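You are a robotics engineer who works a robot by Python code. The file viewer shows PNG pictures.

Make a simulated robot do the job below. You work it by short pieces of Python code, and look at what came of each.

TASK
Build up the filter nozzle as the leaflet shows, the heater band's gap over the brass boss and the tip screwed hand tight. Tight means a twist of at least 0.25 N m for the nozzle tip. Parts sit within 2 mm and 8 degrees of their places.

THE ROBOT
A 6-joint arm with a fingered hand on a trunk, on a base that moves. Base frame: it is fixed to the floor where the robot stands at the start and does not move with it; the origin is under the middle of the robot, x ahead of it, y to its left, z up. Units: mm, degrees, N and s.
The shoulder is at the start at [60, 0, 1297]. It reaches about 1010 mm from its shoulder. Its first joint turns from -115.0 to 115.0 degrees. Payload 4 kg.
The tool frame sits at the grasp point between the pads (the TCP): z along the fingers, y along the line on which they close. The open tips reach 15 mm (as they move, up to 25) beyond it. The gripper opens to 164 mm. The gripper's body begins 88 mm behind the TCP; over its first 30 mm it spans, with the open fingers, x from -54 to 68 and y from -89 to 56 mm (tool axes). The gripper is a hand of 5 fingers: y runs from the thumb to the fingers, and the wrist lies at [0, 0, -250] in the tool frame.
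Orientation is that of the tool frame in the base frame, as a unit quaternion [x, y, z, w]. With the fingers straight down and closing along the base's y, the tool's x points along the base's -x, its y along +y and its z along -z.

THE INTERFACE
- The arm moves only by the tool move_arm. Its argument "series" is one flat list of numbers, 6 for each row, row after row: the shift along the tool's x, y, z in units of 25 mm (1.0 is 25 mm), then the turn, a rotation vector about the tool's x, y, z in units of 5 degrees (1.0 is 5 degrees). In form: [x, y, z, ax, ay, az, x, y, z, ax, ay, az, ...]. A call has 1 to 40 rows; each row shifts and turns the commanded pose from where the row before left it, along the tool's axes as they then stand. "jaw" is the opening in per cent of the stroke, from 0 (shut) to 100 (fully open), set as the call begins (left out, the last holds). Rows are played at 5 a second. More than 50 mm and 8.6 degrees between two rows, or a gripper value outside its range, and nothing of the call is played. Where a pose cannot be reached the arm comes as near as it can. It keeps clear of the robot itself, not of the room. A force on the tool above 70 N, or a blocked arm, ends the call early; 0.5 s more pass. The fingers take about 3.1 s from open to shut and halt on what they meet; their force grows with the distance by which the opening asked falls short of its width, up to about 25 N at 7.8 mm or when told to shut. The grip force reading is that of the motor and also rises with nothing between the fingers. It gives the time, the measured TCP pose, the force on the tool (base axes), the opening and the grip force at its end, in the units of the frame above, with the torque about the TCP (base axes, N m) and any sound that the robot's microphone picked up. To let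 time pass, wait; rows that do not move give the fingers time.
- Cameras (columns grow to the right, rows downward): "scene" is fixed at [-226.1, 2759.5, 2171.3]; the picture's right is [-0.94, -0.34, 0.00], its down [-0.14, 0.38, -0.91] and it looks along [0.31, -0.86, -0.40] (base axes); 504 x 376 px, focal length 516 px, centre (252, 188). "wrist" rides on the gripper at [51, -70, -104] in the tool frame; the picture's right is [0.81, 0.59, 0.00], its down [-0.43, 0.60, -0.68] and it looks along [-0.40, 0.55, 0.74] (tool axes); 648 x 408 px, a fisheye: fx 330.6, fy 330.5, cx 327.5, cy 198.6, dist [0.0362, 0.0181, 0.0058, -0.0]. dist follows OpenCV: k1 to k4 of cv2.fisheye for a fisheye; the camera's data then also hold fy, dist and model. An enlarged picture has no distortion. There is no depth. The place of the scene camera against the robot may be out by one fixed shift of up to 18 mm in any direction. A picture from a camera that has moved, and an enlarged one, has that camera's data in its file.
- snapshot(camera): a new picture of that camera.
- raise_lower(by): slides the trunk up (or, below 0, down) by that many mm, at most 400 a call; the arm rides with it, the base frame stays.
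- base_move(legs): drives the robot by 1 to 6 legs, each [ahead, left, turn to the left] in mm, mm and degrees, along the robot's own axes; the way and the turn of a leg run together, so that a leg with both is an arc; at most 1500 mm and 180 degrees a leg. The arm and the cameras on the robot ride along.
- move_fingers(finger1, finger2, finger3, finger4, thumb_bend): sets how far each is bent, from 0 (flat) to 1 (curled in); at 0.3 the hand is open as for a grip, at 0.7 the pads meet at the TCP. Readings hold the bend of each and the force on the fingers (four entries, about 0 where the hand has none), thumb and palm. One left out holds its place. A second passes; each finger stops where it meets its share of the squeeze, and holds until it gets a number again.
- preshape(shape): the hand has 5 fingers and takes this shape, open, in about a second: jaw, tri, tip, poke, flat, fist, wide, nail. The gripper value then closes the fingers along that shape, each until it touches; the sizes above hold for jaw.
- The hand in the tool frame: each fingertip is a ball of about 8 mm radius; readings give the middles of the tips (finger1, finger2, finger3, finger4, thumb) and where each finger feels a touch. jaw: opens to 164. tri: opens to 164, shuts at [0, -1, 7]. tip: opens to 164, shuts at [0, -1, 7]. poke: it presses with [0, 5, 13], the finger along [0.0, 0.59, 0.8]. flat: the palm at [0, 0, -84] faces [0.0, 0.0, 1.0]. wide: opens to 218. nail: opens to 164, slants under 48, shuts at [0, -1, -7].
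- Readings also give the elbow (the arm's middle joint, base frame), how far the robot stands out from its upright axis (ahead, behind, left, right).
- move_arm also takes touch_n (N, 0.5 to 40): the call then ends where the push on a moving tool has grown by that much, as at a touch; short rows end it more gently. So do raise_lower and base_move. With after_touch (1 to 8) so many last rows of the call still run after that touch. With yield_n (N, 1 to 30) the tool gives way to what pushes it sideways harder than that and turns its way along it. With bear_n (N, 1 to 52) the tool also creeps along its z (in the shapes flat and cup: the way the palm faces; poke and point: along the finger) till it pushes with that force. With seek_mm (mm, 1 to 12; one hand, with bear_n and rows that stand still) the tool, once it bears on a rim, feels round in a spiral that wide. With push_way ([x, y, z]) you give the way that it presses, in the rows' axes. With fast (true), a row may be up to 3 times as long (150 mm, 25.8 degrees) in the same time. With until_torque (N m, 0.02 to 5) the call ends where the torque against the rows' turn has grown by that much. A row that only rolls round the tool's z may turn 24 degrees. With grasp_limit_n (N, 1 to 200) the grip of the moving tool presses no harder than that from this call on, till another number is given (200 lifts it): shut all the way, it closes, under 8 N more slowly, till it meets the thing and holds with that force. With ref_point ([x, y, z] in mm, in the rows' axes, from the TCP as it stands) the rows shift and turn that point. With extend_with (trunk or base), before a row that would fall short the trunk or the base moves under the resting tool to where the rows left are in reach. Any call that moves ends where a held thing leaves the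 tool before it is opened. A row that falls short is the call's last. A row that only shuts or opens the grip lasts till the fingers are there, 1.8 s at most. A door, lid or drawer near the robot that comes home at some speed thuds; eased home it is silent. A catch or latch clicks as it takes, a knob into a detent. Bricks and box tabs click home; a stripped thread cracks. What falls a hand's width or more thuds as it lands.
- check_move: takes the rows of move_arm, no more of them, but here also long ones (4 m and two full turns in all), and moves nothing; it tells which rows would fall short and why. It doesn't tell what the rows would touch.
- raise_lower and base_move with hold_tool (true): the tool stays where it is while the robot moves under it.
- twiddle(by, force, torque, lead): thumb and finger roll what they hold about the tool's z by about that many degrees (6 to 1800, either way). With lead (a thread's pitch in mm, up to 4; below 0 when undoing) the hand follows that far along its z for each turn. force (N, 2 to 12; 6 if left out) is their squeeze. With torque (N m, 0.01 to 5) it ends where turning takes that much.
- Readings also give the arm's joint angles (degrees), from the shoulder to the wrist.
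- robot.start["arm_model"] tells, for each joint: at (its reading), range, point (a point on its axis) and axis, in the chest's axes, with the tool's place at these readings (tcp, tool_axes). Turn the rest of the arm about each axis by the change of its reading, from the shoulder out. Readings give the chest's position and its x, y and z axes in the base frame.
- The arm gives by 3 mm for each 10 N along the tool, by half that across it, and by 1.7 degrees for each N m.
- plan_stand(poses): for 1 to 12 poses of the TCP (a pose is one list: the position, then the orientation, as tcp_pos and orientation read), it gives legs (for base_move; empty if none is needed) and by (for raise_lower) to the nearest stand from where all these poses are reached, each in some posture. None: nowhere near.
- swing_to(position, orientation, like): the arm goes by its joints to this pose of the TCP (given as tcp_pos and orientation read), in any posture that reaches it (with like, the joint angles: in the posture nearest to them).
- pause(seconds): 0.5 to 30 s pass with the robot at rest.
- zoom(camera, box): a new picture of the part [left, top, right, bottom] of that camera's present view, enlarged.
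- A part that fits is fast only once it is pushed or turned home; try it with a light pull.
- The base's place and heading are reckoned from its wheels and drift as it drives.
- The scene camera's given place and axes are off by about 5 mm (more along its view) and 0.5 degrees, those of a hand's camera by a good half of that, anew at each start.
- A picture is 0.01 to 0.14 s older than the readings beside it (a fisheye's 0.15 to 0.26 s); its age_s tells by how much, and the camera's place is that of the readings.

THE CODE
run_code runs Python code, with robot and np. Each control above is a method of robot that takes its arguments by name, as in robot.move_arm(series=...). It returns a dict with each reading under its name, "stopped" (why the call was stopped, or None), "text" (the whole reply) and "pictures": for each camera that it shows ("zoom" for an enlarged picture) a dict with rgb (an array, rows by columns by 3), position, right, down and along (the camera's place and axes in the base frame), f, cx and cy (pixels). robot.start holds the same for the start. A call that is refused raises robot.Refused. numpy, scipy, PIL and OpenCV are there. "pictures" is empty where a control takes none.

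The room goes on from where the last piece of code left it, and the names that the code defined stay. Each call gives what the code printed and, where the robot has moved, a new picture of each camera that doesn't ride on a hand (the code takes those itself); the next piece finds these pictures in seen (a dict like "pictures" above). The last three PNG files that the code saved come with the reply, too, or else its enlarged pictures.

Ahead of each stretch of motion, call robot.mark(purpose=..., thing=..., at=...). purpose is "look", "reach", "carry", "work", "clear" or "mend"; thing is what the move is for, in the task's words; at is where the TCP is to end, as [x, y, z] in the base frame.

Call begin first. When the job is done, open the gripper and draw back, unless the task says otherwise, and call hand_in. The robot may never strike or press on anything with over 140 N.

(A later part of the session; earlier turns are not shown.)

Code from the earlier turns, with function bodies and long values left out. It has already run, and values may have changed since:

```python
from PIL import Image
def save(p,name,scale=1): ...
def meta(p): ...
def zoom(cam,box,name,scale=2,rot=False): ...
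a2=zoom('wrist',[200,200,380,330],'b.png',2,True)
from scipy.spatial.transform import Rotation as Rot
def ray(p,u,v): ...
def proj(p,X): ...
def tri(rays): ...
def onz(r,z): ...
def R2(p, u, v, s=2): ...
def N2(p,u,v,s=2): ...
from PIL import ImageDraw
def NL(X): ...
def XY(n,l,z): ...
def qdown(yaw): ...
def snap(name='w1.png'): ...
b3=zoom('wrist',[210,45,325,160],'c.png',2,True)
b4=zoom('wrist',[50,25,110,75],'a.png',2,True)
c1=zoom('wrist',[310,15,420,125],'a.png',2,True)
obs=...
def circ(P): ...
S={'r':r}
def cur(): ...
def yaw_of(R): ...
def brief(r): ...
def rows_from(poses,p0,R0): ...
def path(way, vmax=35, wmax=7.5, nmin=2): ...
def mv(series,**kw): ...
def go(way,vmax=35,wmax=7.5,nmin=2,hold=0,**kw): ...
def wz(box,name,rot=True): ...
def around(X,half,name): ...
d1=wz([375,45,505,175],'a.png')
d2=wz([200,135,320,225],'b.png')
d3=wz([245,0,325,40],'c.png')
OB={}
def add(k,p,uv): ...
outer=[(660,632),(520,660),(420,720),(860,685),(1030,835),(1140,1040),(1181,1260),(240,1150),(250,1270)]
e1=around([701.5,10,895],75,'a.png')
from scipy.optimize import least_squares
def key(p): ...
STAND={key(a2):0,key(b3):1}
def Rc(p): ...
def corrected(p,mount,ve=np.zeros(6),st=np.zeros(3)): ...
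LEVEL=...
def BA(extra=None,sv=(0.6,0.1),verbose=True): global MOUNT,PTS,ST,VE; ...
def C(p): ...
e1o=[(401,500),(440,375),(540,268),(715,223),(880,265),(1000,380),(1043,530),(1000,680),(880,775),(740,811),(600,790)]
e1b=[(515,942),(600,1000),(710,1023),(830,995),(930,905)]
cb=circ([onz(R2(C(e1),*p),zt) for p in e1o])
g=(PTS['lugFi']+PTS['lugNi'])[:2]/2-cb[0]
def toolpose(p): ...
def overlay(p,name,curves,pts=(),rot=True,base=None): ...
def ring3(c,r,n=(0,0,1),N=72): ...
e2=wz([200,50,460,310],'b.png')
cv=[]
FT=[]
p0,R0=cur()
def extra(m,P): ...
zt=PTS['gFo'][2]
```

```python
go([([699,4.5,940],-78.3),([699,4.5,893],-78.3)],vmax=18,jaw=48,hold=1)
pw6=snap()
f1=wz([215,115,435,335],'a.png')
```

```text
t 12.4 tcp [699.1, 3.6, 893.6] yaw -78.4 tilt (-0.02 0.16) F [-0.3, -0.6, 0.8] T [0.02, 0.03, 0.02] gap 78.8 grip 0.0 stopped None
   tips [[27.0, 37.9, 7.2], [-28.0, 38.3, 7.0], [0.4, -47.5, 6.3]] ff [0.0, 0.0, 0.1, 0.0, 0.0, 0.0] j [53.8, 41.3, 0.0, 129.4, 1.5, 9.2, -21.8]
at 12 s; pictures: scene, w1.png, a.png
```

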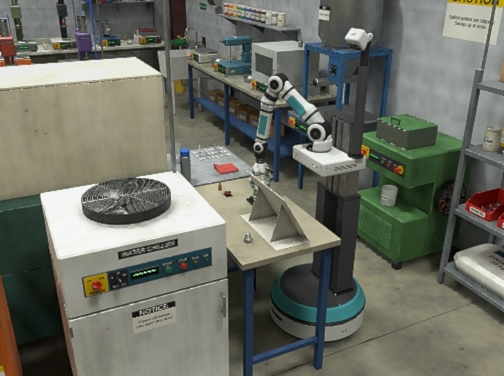

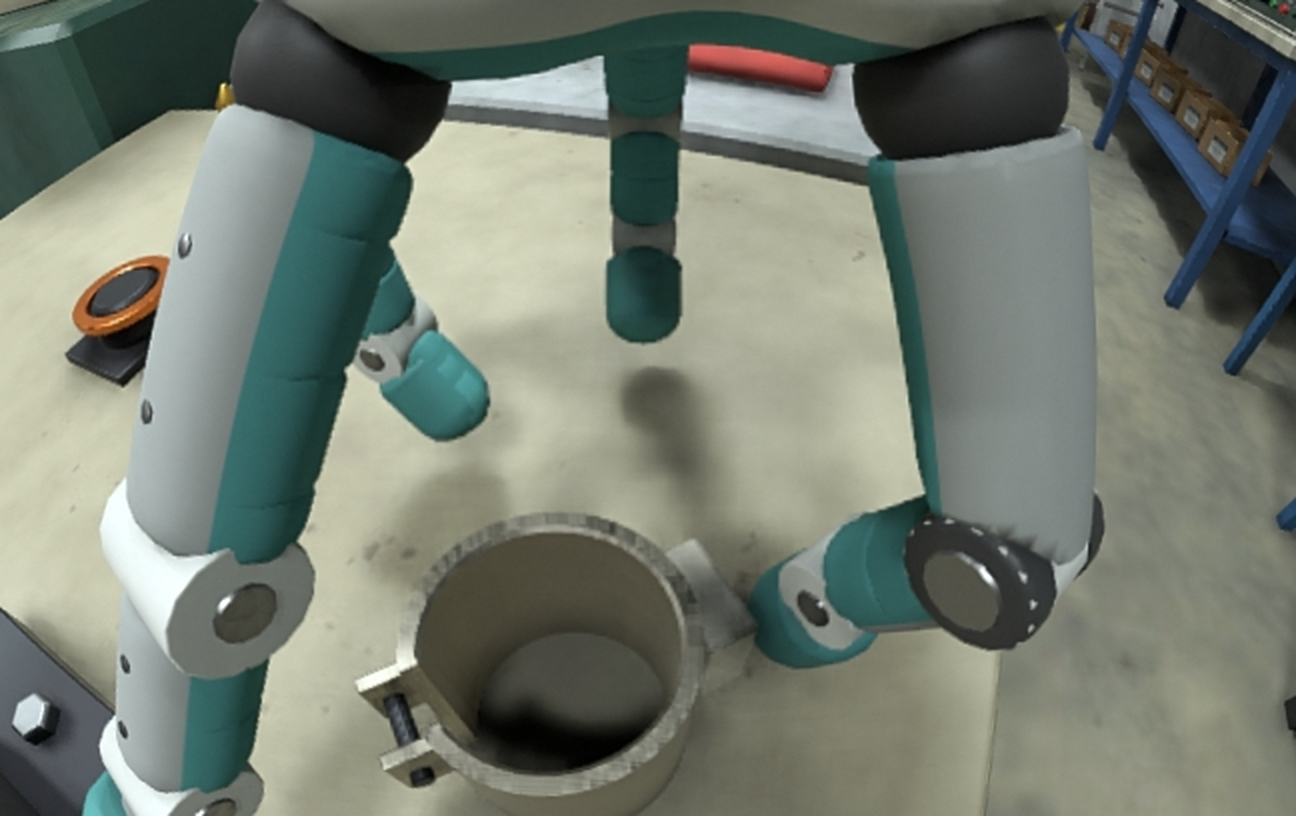

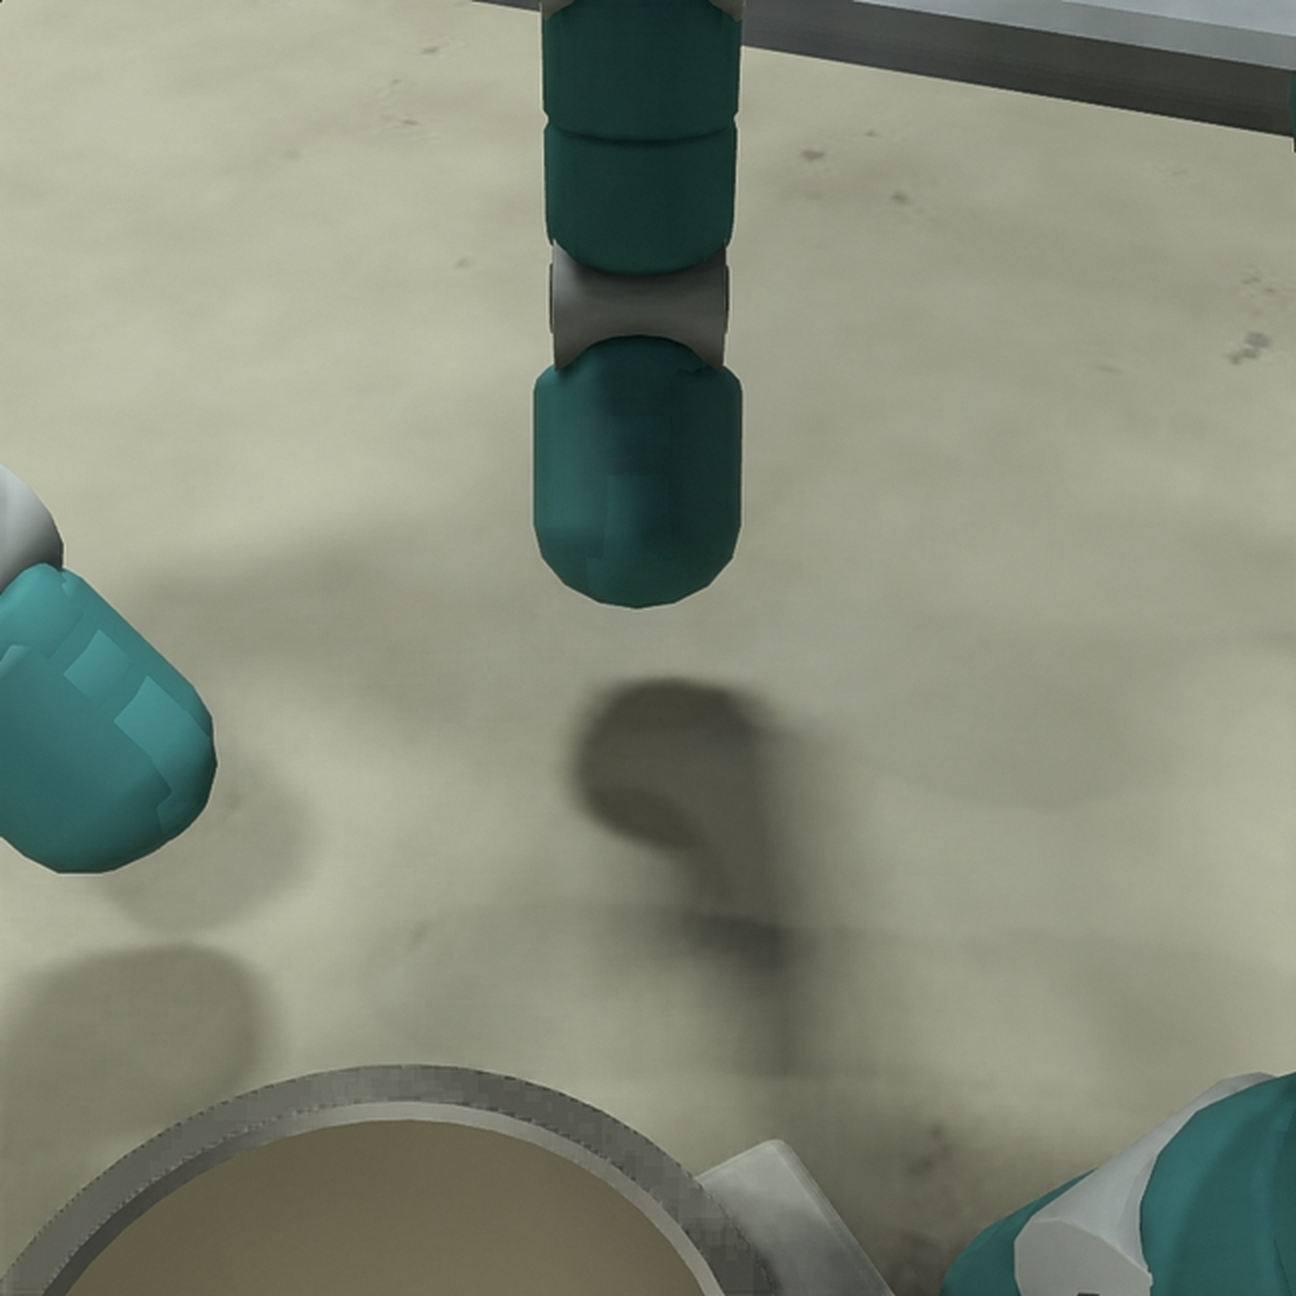

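```python
print(S['r']['text'])
f2=wz([255,0,485,190],'a.png')
pw6b=snap()
rim=[(398,660),(430,570),(560,514),(670,565),(705,660),(660,755),(545,793),(460,770)]
for z in (903,): print(circ([onz(R2(corrected(pw6,MOUNT),*p),z) for p in rim]))
for a,b in (((832,337),(813,155)),((890,375),(900,198)),((1125,502),(1256,342)),((451,178),(430,49))):
    print(tri([R2(corrected(e2,MOUNT),*a),R2(corrected(f1,MOUNT),*b)]))
s1=zoom('scene',[225,140,309,203],'c.png',2)
```

```text
time_s: 12.4
tcp_pos: [699.1, 3.6, 893.6]
orientation: [0.632, 0.775, 0.001, -0.001]
ft_force: [-0.3, -0.6, 0.8]
ft_torque: [0.02, 0.03, 0.02]
finger_gap: 78.8
gripper_force: 0.0
shape: tip
bend: [0.0, 0.51, 0.51, 0.0, 0.51]
finger forces: [0.0, 0.0, 0.1, 0.0, 0.0, 0.0]
fingertips: [[110.6, -35.9, -9.3], [27.0, 37.9, 7.2], [-28.0, 38.3, 7.0], [-110.6, -36.5, -8.7], [0.4, -47.5, 6.3]]
joint angles: [53.8, 41.3, 0.0, 129.4, 1.5, 9.2, -21.8]
elbow: [594.5, 19.5, 1536.6]
joints allow a turn about the tool's z of: [190.0, -150.0]
trunk travel left (down, up): [-825.0, 165.0]
robot x, y, heading: [294.1, 13.7, 45.1]
stands out: [360.0, 327.0, 308.0, 382.0]
chest position: [295.6, 13.9, 1297.3]
chest axes: [[0.7045, 0.7097, -0.0008], [-0.7097, 0.7045, 0.0006], [0.0009, 0.0001, 1.0]]
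(array([659.91,  36.84]), np.float64(23.256135576815684), np.float64(0.3201166829990766))
(array([843.58, -93.2 , 859.74]), [0.2, 0.2])
(array([827.07, -99.05, 859.49]), [0.2, 0.2])
(array([ 773.63, -123.59,  859.54]), [0.1, 0.1])
(array([941.25, -49.13, 848.66]), [15.9, 15.9])
at 12 s; pictures: a.png, w1.png, c.png
```

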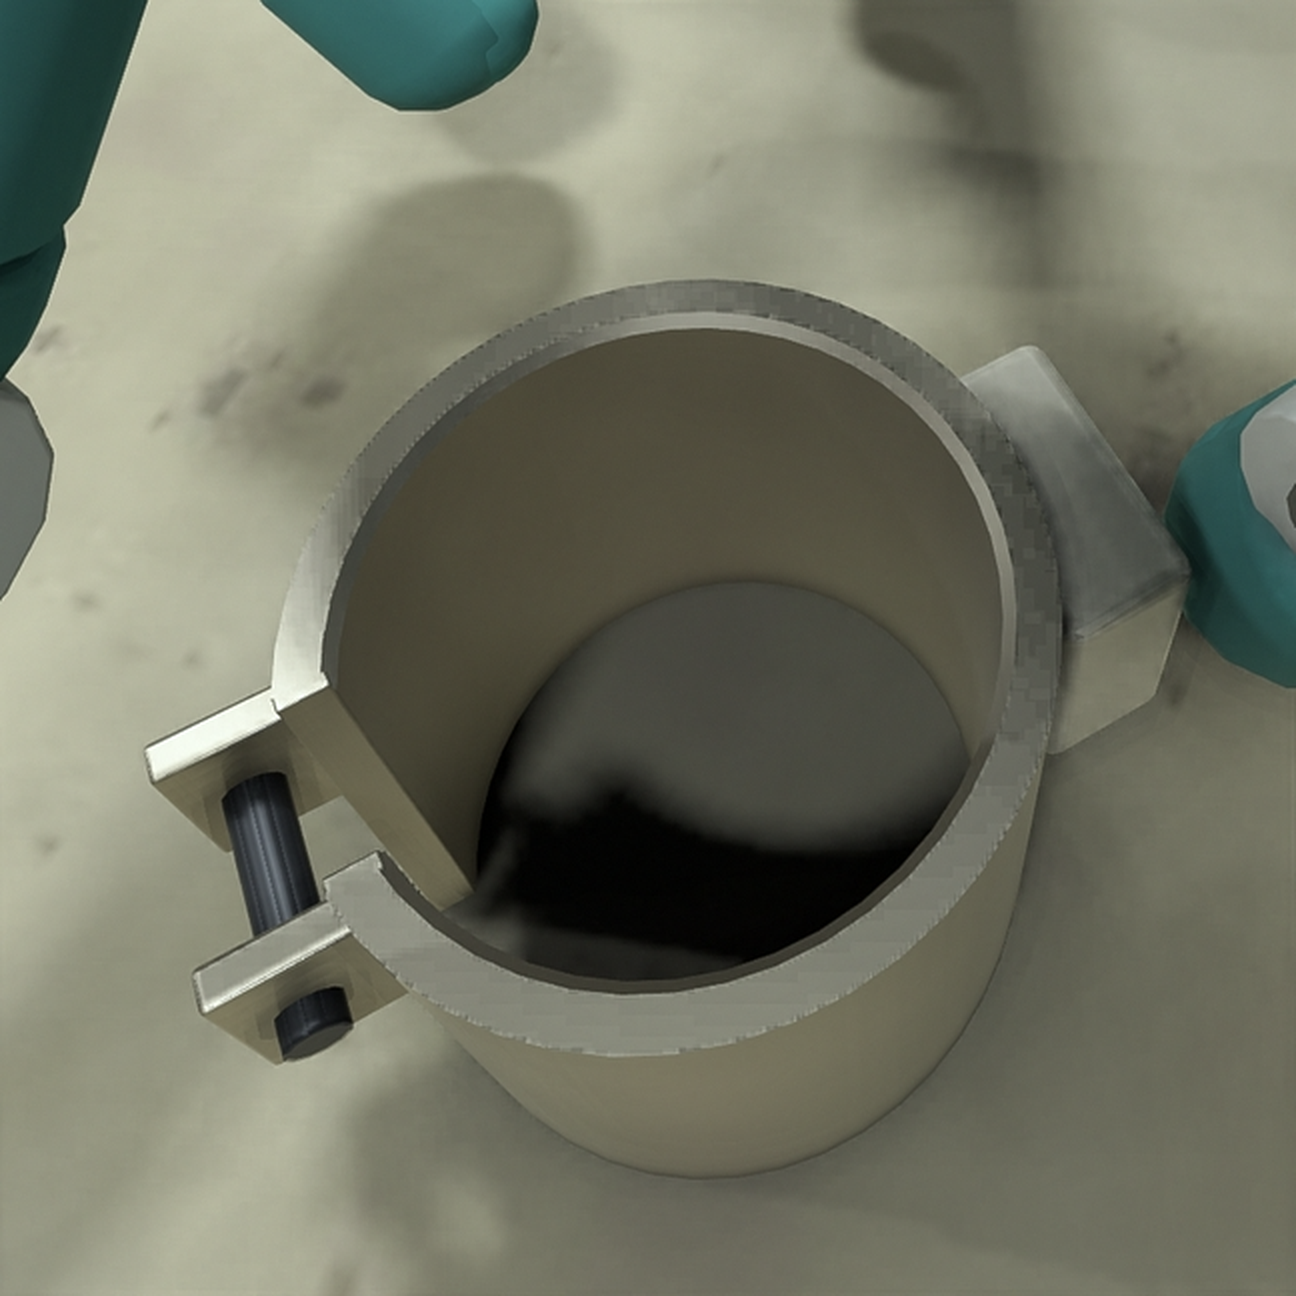

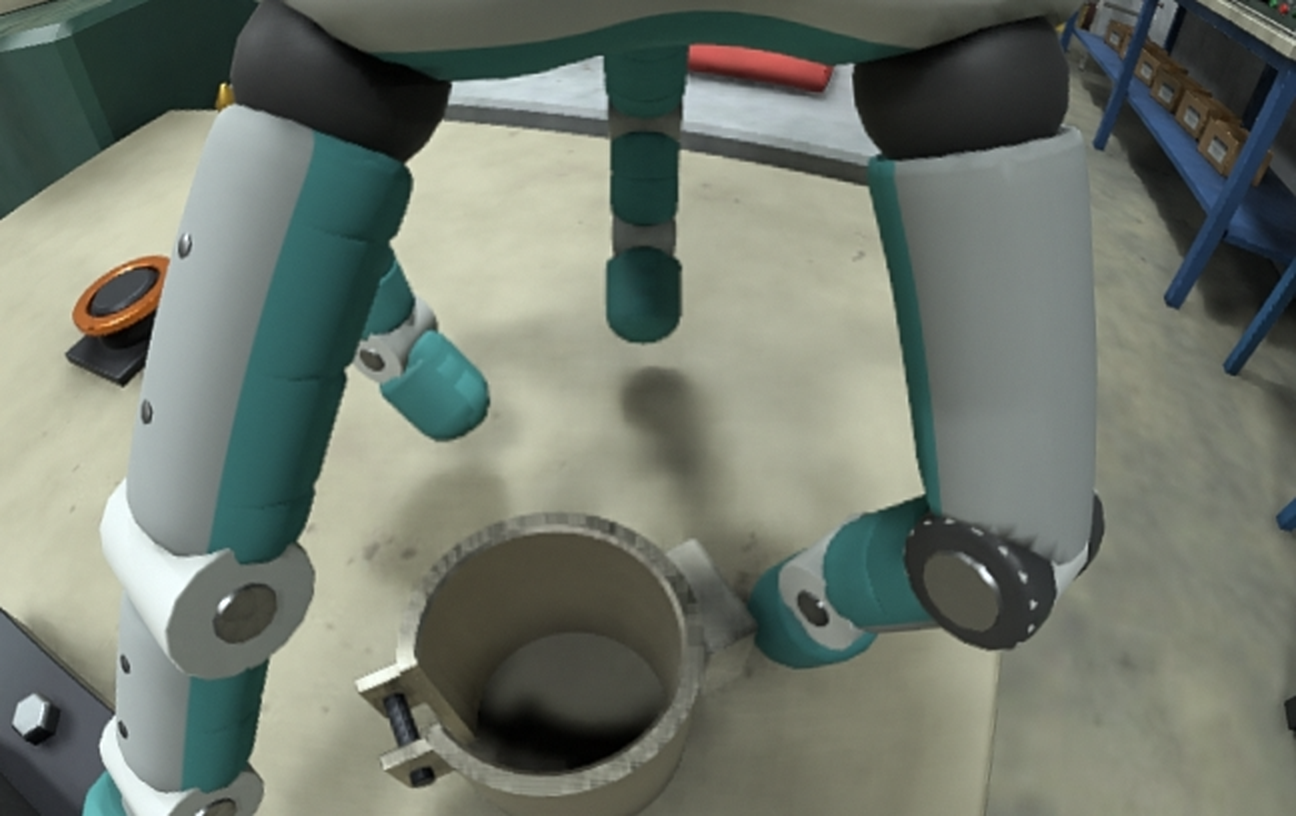

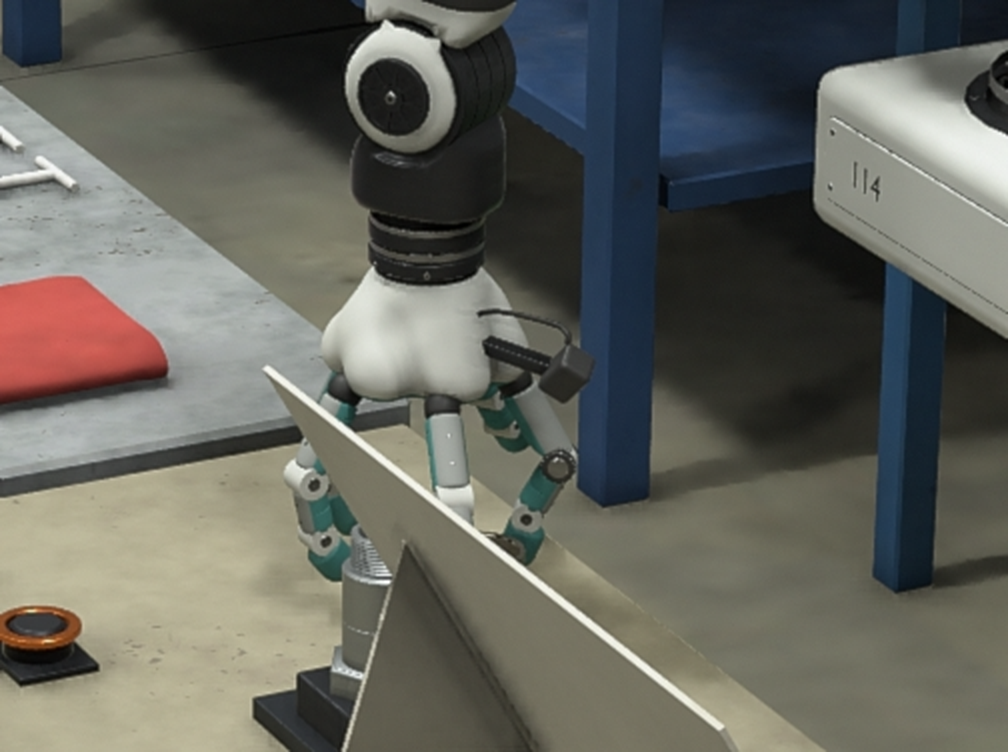

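```python
f3=wz([555,205,625,290],'a.png')
f4=wz([600,20,648,75],'b.png')
f2o=[(272,680),(300,555),(370,445),(500,335),(700,280),(880,318),(1000,430),(1058,600),(1045,750),(980,870),(820,1005),(630,1057),(480,1030),(380,970)]
f2b=[(520,1100),(610,1160),(705,1179),(830,1150),(930,1075),(995,970)]
f2i=[(478,850),(520,715),(620,617),(745,582),(870,620),(950,720)]
q=corrected(f2,MOUNT)
for z in (901,903,905,907): print(z,circ([onz(R2(q,*p),z) for p in f2o]))
for z in (857,859.5,862): print(z,circ([onz(R2(q,*p),z) for p in f2b]),circ([onz(R2(q,*p),z) for p in f2i]))
c=circ([onz(R2(q,*p),903) for p in f2o])[0]
g=(onz(R2(q,152,782),901)+onz(R2(q,193,975),901))[:2]/2-c; print('gap az',np.degrees(np.arctan2(g[1],g[0])))
print('terminal corners',[onz(R2(q,*p),890) for p in [(1033,345),(1190,575)]], p0)
p0,R0=cur(); print('thumb',p0+R0.apply(S['r']['fingertips'][4]))
```

```text
901 (array([661.11,  36.8 ]), np.float64(23.992489808687704), np.float64(0.14064229863256392))
903 (array([660.21,  36.88]), np.float64(23.485769611345276), np.float64(0.13767194024588622))
905 (array([659.31,  36.96]), np.float64(22.979049413988346), np.float64(0.13470158185921924))
907 (array([658.41,  37.04]), np.float64(22.472329216627074), np.float64(0.13173122347254454))
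857 (array([660.89,  36.82]), np.float64(23.73557490410327), np.float64(0.009828441986813945)) (array([661.7,  36.9]), np.float64(20.299470170457138), np.float64(0.0469222583878086))
859.5 (array([660.13,  36.89]), np.float64(23.30774405492594), np.float64(0.009651285516067904)) (array([660.92,  36.97]), np.float64(19.933574690956938), np.float64(0.0460764903905201))
862 (array([659.36,  36.95]), np.float64(22.87991320575649), np.float64(0.00947412904531534)) (array([660.14,  37.03]), np.float64(19.567679211461485), np.float64(0.04523072239323073))
gap az 94.1030265064717
terminal corners [array([674.03,   4.08, 890.  ]), array([652.95,   2.8 , 890.  ])] [701.3  12.4 974.6]
thumb [652.49  -5.55 887.29]
at 12 s; pictures: a.png, b.png
```

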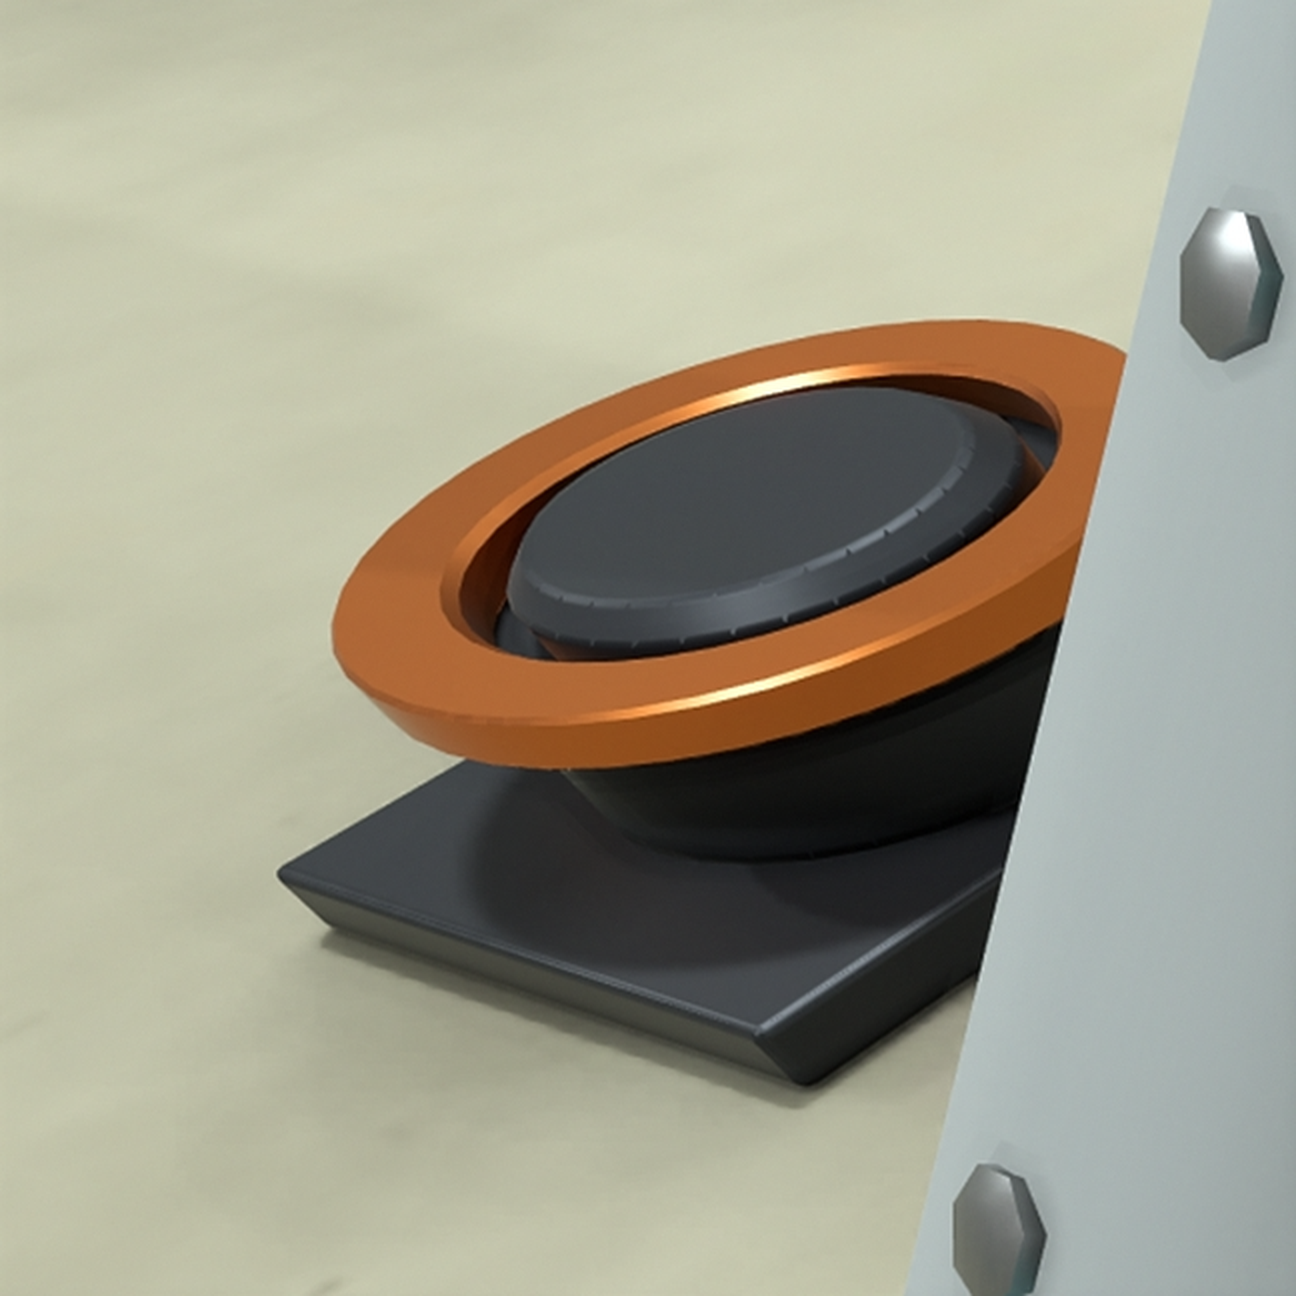

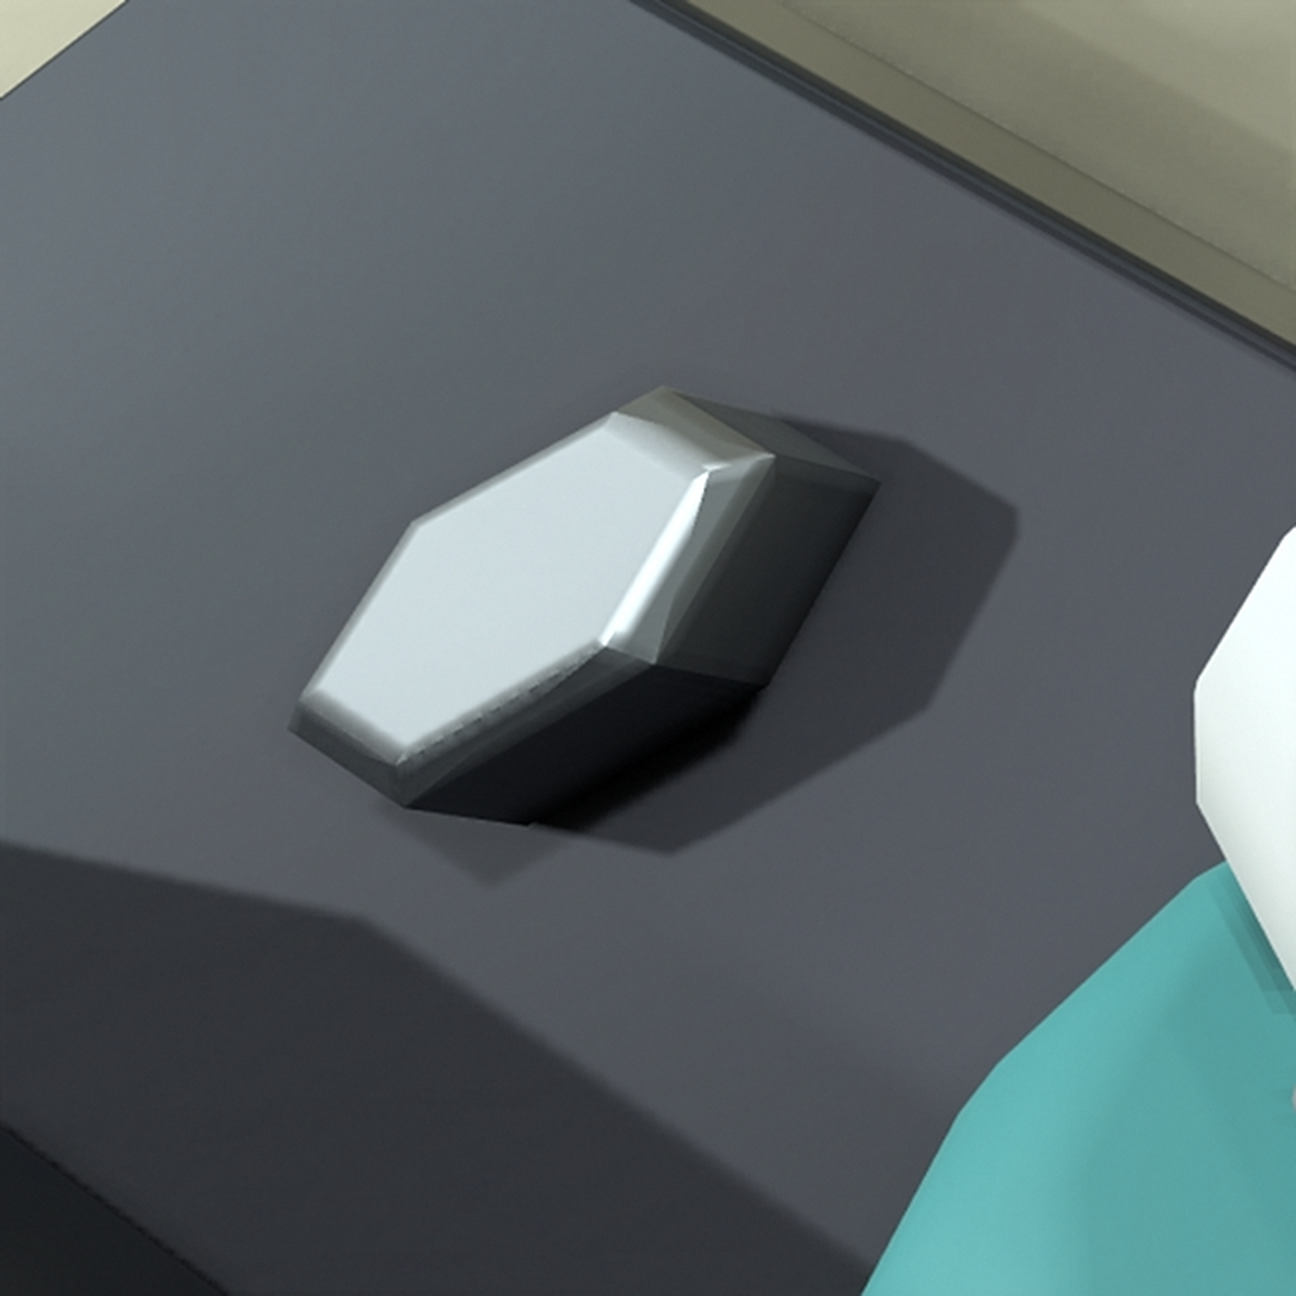

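```python
add('rBL',f3,(278,873)); add('rFL',f3,(759,1034)); add('rC',f3,(750,490)); add('boltR',f4,(510,584))
for k,(a,b) in dict(s1=((832,337),(813,155)),s2=((890,375),(900,198)),s3=((1125,502),(1256,342))).items(): add(k,e2,a); add(k,f1,b)
add('s4',e2,(318,1133)); add('s4',f2,(320,391)); add('s5',e2,(89,804)); 
LEVEL.append(['s1','s2','s3','s4','plFRb'])
p0,R0=cur()
FT.append((f1,p0+R0.apply(S['r']['fingertips'][2]),(638,508)))
def extra(m,P):
    out=[]
    for p,X,uv in FT:
        d=proj(corrected(p,m),X)[0]-[648-uv[0]/2,648-uv[1]/2]
        out+=[d[0]/(2 if 600<uv[0]<700 else 6),d[1]/8]
    return np.array(out)
BA(extra,sv=(0.8,0.2))
zt=PTS['gFo'][2]
print('before',circ([onz(R2(C(e1),*p),zt) for p in e1o]))
for z in (zt-2,zt,zt+2): print(z,circ([onz(R2(corrected(f2,MOUNT),*p),z) for p in f2o]))
```

```text
cost 44.48172995292494 280 mount [ 1.32 -4.18 -1.04  0.26 -0.53  0.02] sd [0.65 0.89 1.11 0.14 0.2  0.2 ] stands [[-5.27 -2.64 -0.03]
 [ 3.49 -0.38  0.1 ]]
[ 337.1 -286.  1292.5] [-0.05 -0.03 -0.07 -0.02 -0.16  0.02]
[ 582.    -6.7 1294.1] [ 0.03 -0.   -0.35 -0.19  0.13  0.01]
[620.8  38.9 997.4] [-0.35  1.24  0.02 -0.06 -0.01  0.12]
[ 621.6   49.  1077.7] [ 1.05  0.21 -0.33  0.04 -0.1   0.  ]
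[ 650.7   10.5 1195.2] [-0.13 -0.36  0.55 -0.04  0.03 -0.07]
[ 735.9   51.5 1293.3] [-0.4  -0.93  0.2  -0.12  0.01  0.06]
plFL [588.99 205.63 867.82] [1.1  1.33 2.01]
plFR [673.76 121.49 867.82] [0.84 0.91 2.01]
plBR [732.28 180.39 867.83] [1.06 1.1  2.01]
plBL [647.7  264.54 867.81] [1.27 1.5  2.01]
plFRb [673.5  121.18 857.62] [0.85 0.94 2.11]
boltR [693.96 159.8  872.96] [0.91 0.97 1.88]
blkFL [616.68 192.66 892.11] [1.01 1.21 1.93]
blkFR [661.   149.02 892.09] [0.86 0.99 1.93]
bossTip [641.13 173.07 928.94] [0.9  1.08 1.85]
hexFR [667.82 166.61 905.72] [0.89 1.03 1.88]
top [660.63 193.07 974.16] [0.92 1.09 1.64]
blkBR [704.44 192.98 892.09] [1.01 1.13 1.93]
hexBR [687.23 185.85 905.71] [0.95 1.09 1.88]
rFL [823.42 154.46 861.68] [1.23 1.07 1.95]
rBL [854.1  185.3  861.61] [1.4  1.25 1.97]
rBR [893.4  146.27 861.65] [1.49 1.26 1.96]
rFR [862.97 115.87 861.63] [1.32 1.1  1.96]
rC [858.53 150.45 877.99] [1.31 1.14 1.87]
lugFo [700.86  36.55 899.79] [0.81 0.65 1.97]
lugFi [698.89  36.2  899.81] [0.8  0.65 1.97]
lugNi [687.79  33.9  899.82] [0.78 0.66 1.97]
lugNo [685.82  33.44 899.83] [0.78 0.66 1.97]
gFo [700.08  28.59 901.96] [0.81 0.66 1.93]
gFi [700.66  25.6  901.98] [0.82 0.66 1.93]
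gNo [689.63  26.47 901.99] [0.79 0.66 1.94]
gNi [690.25  23.54 901.99] [0.8  0.67 1.94]
boltL [627.17 226.31 872.95] [1.1  1.27 1.89]
ftip [932.68  98.36 920.71] [2.26 1.41 2.37]
s1 [847.13 -93.45 857.61] [2.64 1.82 2.12]
s2 [830.05 -99.18 857.6 ] [2.5  1.86 2.12]
s3 [ 775.98 -124.12  857.6 ] [2.09 2.1  2.12]
s4 [714.92  62.02 857.6 ] [1.11 0.74 2.12]
before (array([699.37,   4.83]), np.float64(23.91517873615054), np.float64(0.17127827146356037))
899.9554092436163 (array([660.92,  37.62]), np.float64(24.185362299346767), np.float64(0.14584320923446875))
901.9554092436163 (array([660.02,  37.71]), np.float64(23.678284798350777), np.float64(0.14278541712189435))
903.9554092436163 (array([659.12,  37.79]), np.float64(23.171207297342782), np.float64(0.13972762500934724))
at 12 s; pictures: none, as the robot has not moved
```

```python
robot.mark(purpose='mend',thing='heater band',at=[660,37,891])
go([([679,4,893],-80),([660.2,37.3,891.5],-85.9)],vmax=9,jaw=56,hold=1)
pw7=snap()
g1=wz([235,95,435,275],'a.png')
```

```text
t 14.9 tcp [658.8, 38.1, 891.5] yaw -85.8 tilt (-0.08 -0.08) F [-0.2, 0.1, 0.1] T [0.0, -0.05, 0.02] gap 91.6 grip 0.1 stopped None
   tips [[31.5, 42.1, 7.4], [-31.5, 42.4, 6.3], [0.4, -54.2, 5.6]] ff [0.0, 0.0, 0.0, 0.1, 0.0, 0.0] j [48.7, 40.1, 0.0, 135.9, 0.0, 4.1, -7.7]
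at 15 s; pictures: scene, w1.png, a.png
```

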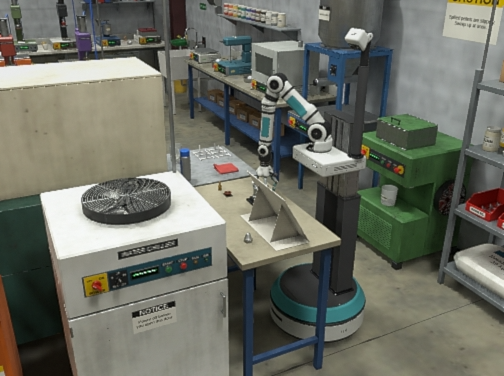

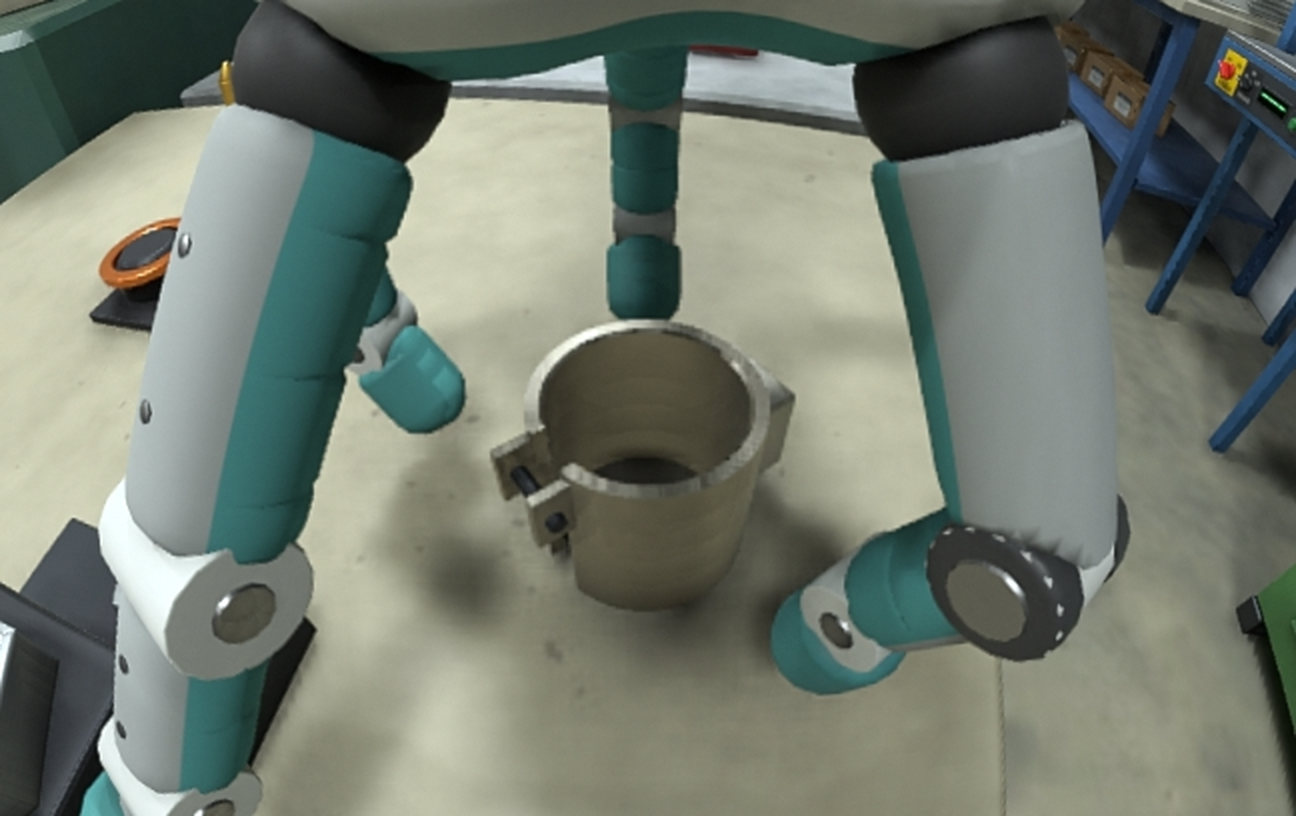

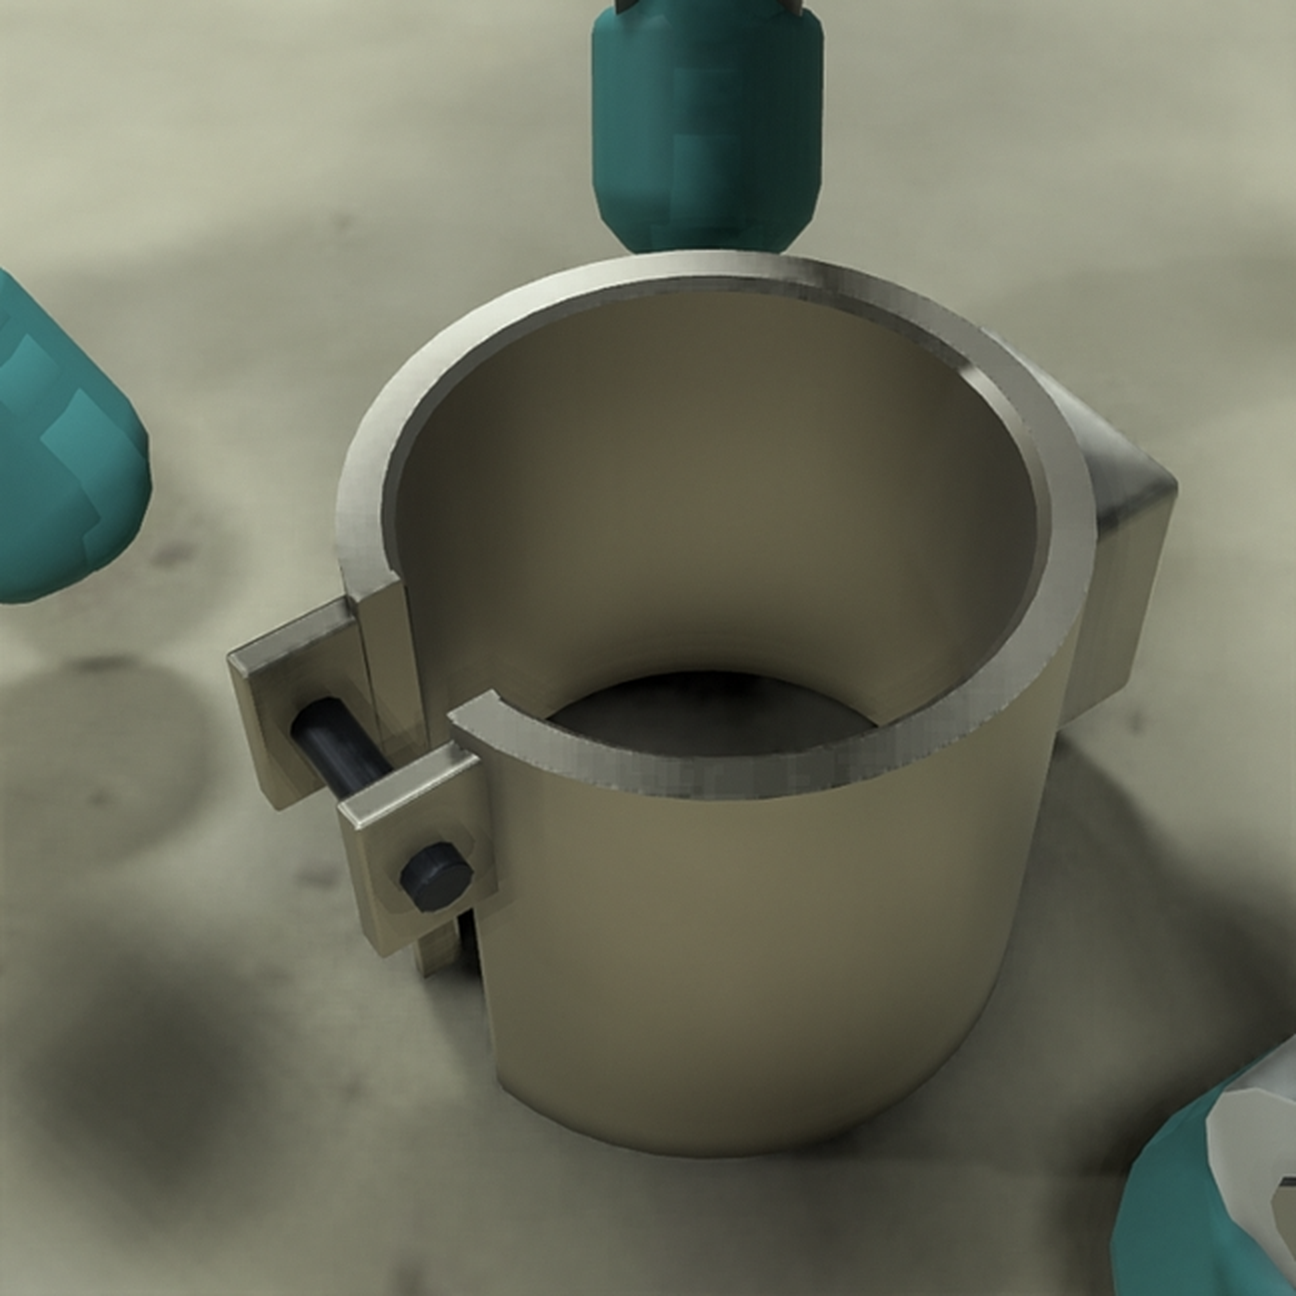

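```python
g1o=[(336,520),(380,395),(500,298),(715,249),(900,285),(1040,390),(1096,540),(1060,650),(920,765),(735,800),(580,780)]
q=corrected(g1,MOUNT); print(circ([onz(R2(q,*p),901.5) for p in g1o]))
robot.mark(purpose='reach',thing='heater band',at=[660,37,891])
mv([0.]*6,jaw=0,grasp_limit_n=14)
print(S['r']['text'])
pw8=snap()
g2=wz([235,95,435,275],'a.png')
```

```text
(array([658.11,  38.79]), np.float64(23.431653898460848), np.float64(0.13837237767279947))
t 17.4 tcp [658.6, 38.1, 891.3] yaw -85.8 tilt (-0.08 -0.08) F [-0.7, 0.3, 0.3] T [0.02, 0.01, 0.01] gap 42.7 grip 14.1 stopped None
   tips [[17.4, 22.2, 6.8], [-15.3, 22.1, 7.1], [0.6, -30.6, 6.4]] ff [0.0, 6.6, 5.6, 0.1, 10.2, 0.0] j [48.7, 40.1, 0.0, 135.9, 0.1, 4.1, -7.8]
time_s: 17.4
tcp_pos: [658.6, 38.1, 891.3]
orientation: [0.681, 0.733, -0.001, 0.0]
ft_force: [-0.7, 0.3, 0.3]
mean force: [-0.06, 0.12, 0.28]
ft_torque: [0.02, 0.01, 0.01]
finger_gap: 42.7
gripper_force: 14.1
shape: tip
bend: [0.1, 0.6, 0.61, 0.1, 0.59]
finger forces: [0.0, 6.6, 5.6, 0.1, 10.2, 0.0]
fingertips: [[107.0, -35.1, -5.8], [17.4, 22.2, 6.8], [-15.3, 22.1, 7.1], [-106.4, -35.5, -6.2], [0.6, -30.6, 6.4]]
touch: [-, [12.8, 18.8, 7.2], [-12.6, 16.6, 7.0], -, [1.9, -24.2, 5.6]]
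joint angles: [48.7, 40.1, 0.0, 135.9, 0.1, 4.1, -7.8]
elbow: [593.5, 41.0, 1541.1]
joints allow a turn about the tool's z of: [190.0, -170.0]
trunk travel left (down, up): [-825.0, 165.0]
robot x, y, heading: [294.1, 13.7, 45.1]
stands out: [345.0, 327.0, 308.0, 316.0]
chest position: [295.4, 14.1, 1297.2]
chest axes: [[0.7045, 0.7097, -0.0008], [-0.7097, 0.7045, 0.0004], [0.0008, 0.0003, 1.0]]
at 17 s; pictures: scene, w1.png, a.png
```

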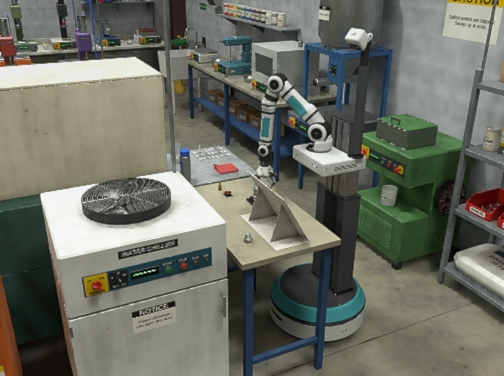

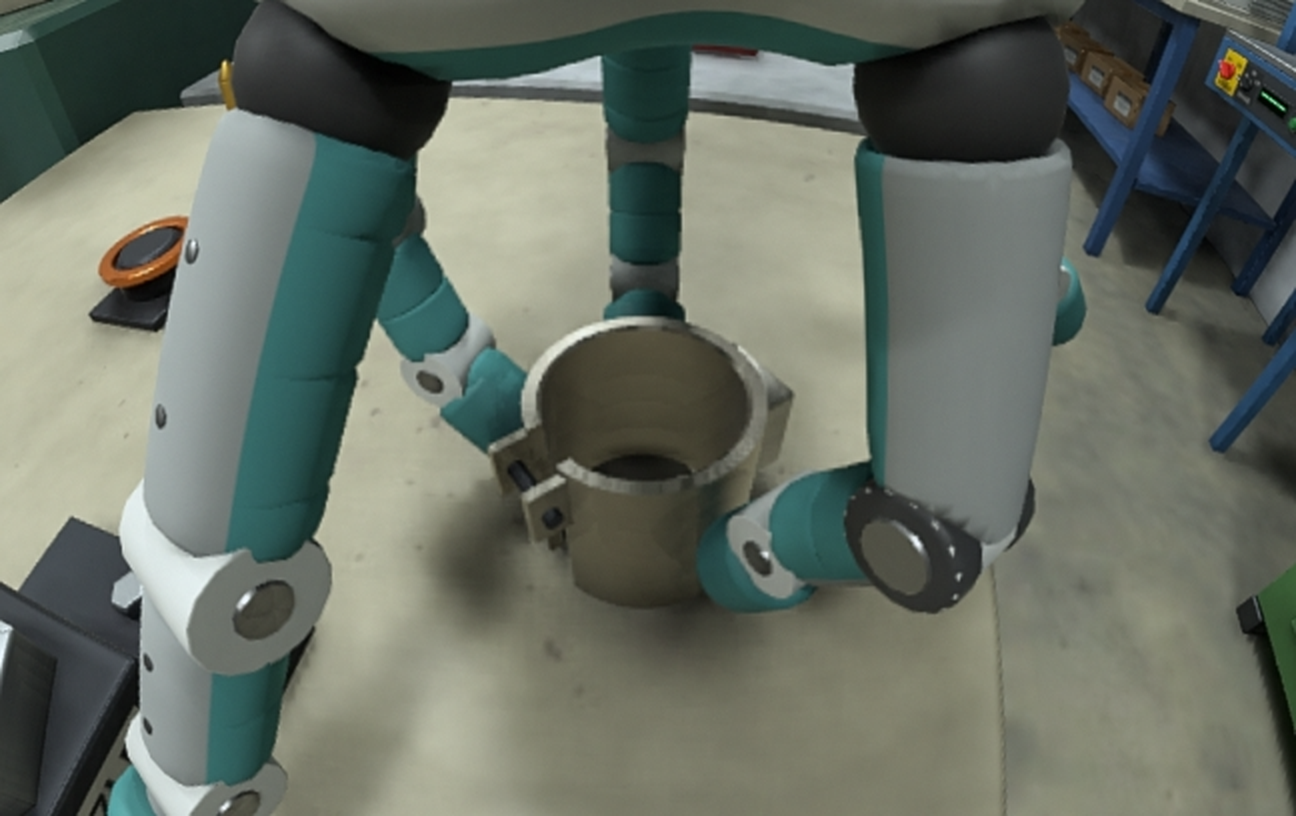

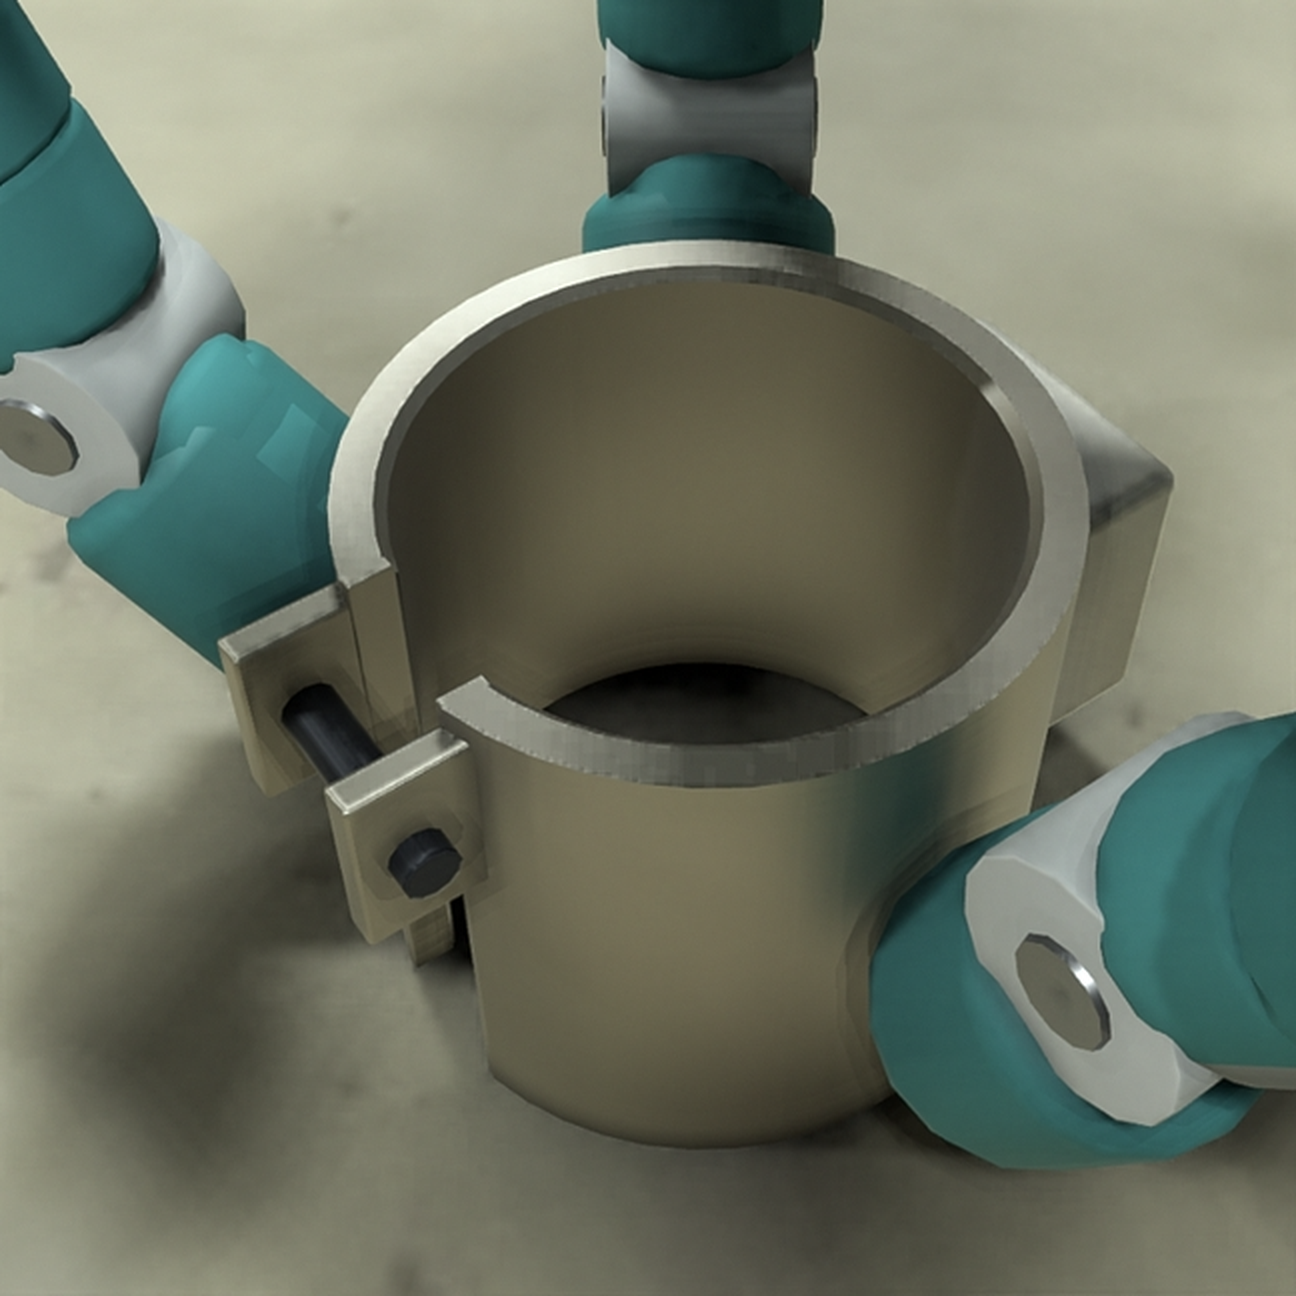

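```python
robot.mark(purpose='carry',thing='heater band',at=[661,193,940])
go([([658.6,38.1,985],-85.8),([659,105,1052],-20),([660.6,193.1,1045],45.2)],vmax=28,hold=1)
pw9=snap()
h1=wz([225,40,445,260],'a.png')
```

```text
t 23.0 tcp [660.8, 191.9, 1044.1] yaw 45.0 tilt (0.06 0.15) F [-0.3, -0.2, -0.5] T [-0.02, -0.01, -0.03] gap 42.6 grip 13.9 stopped None
   tips [[17.4, 22.2, 6.8], [-16.0, 21.7, 6.1], [0.6, -30.6, 6.4]] ff [0.0, 9.0, 7.6, 0.1, 13.9, 0.0] j [22.9, 13.7, 0.0, 137.4, 0.2, 28.6, -113.1]
at 23 s; pictures: scene, w1.png, a.png
```

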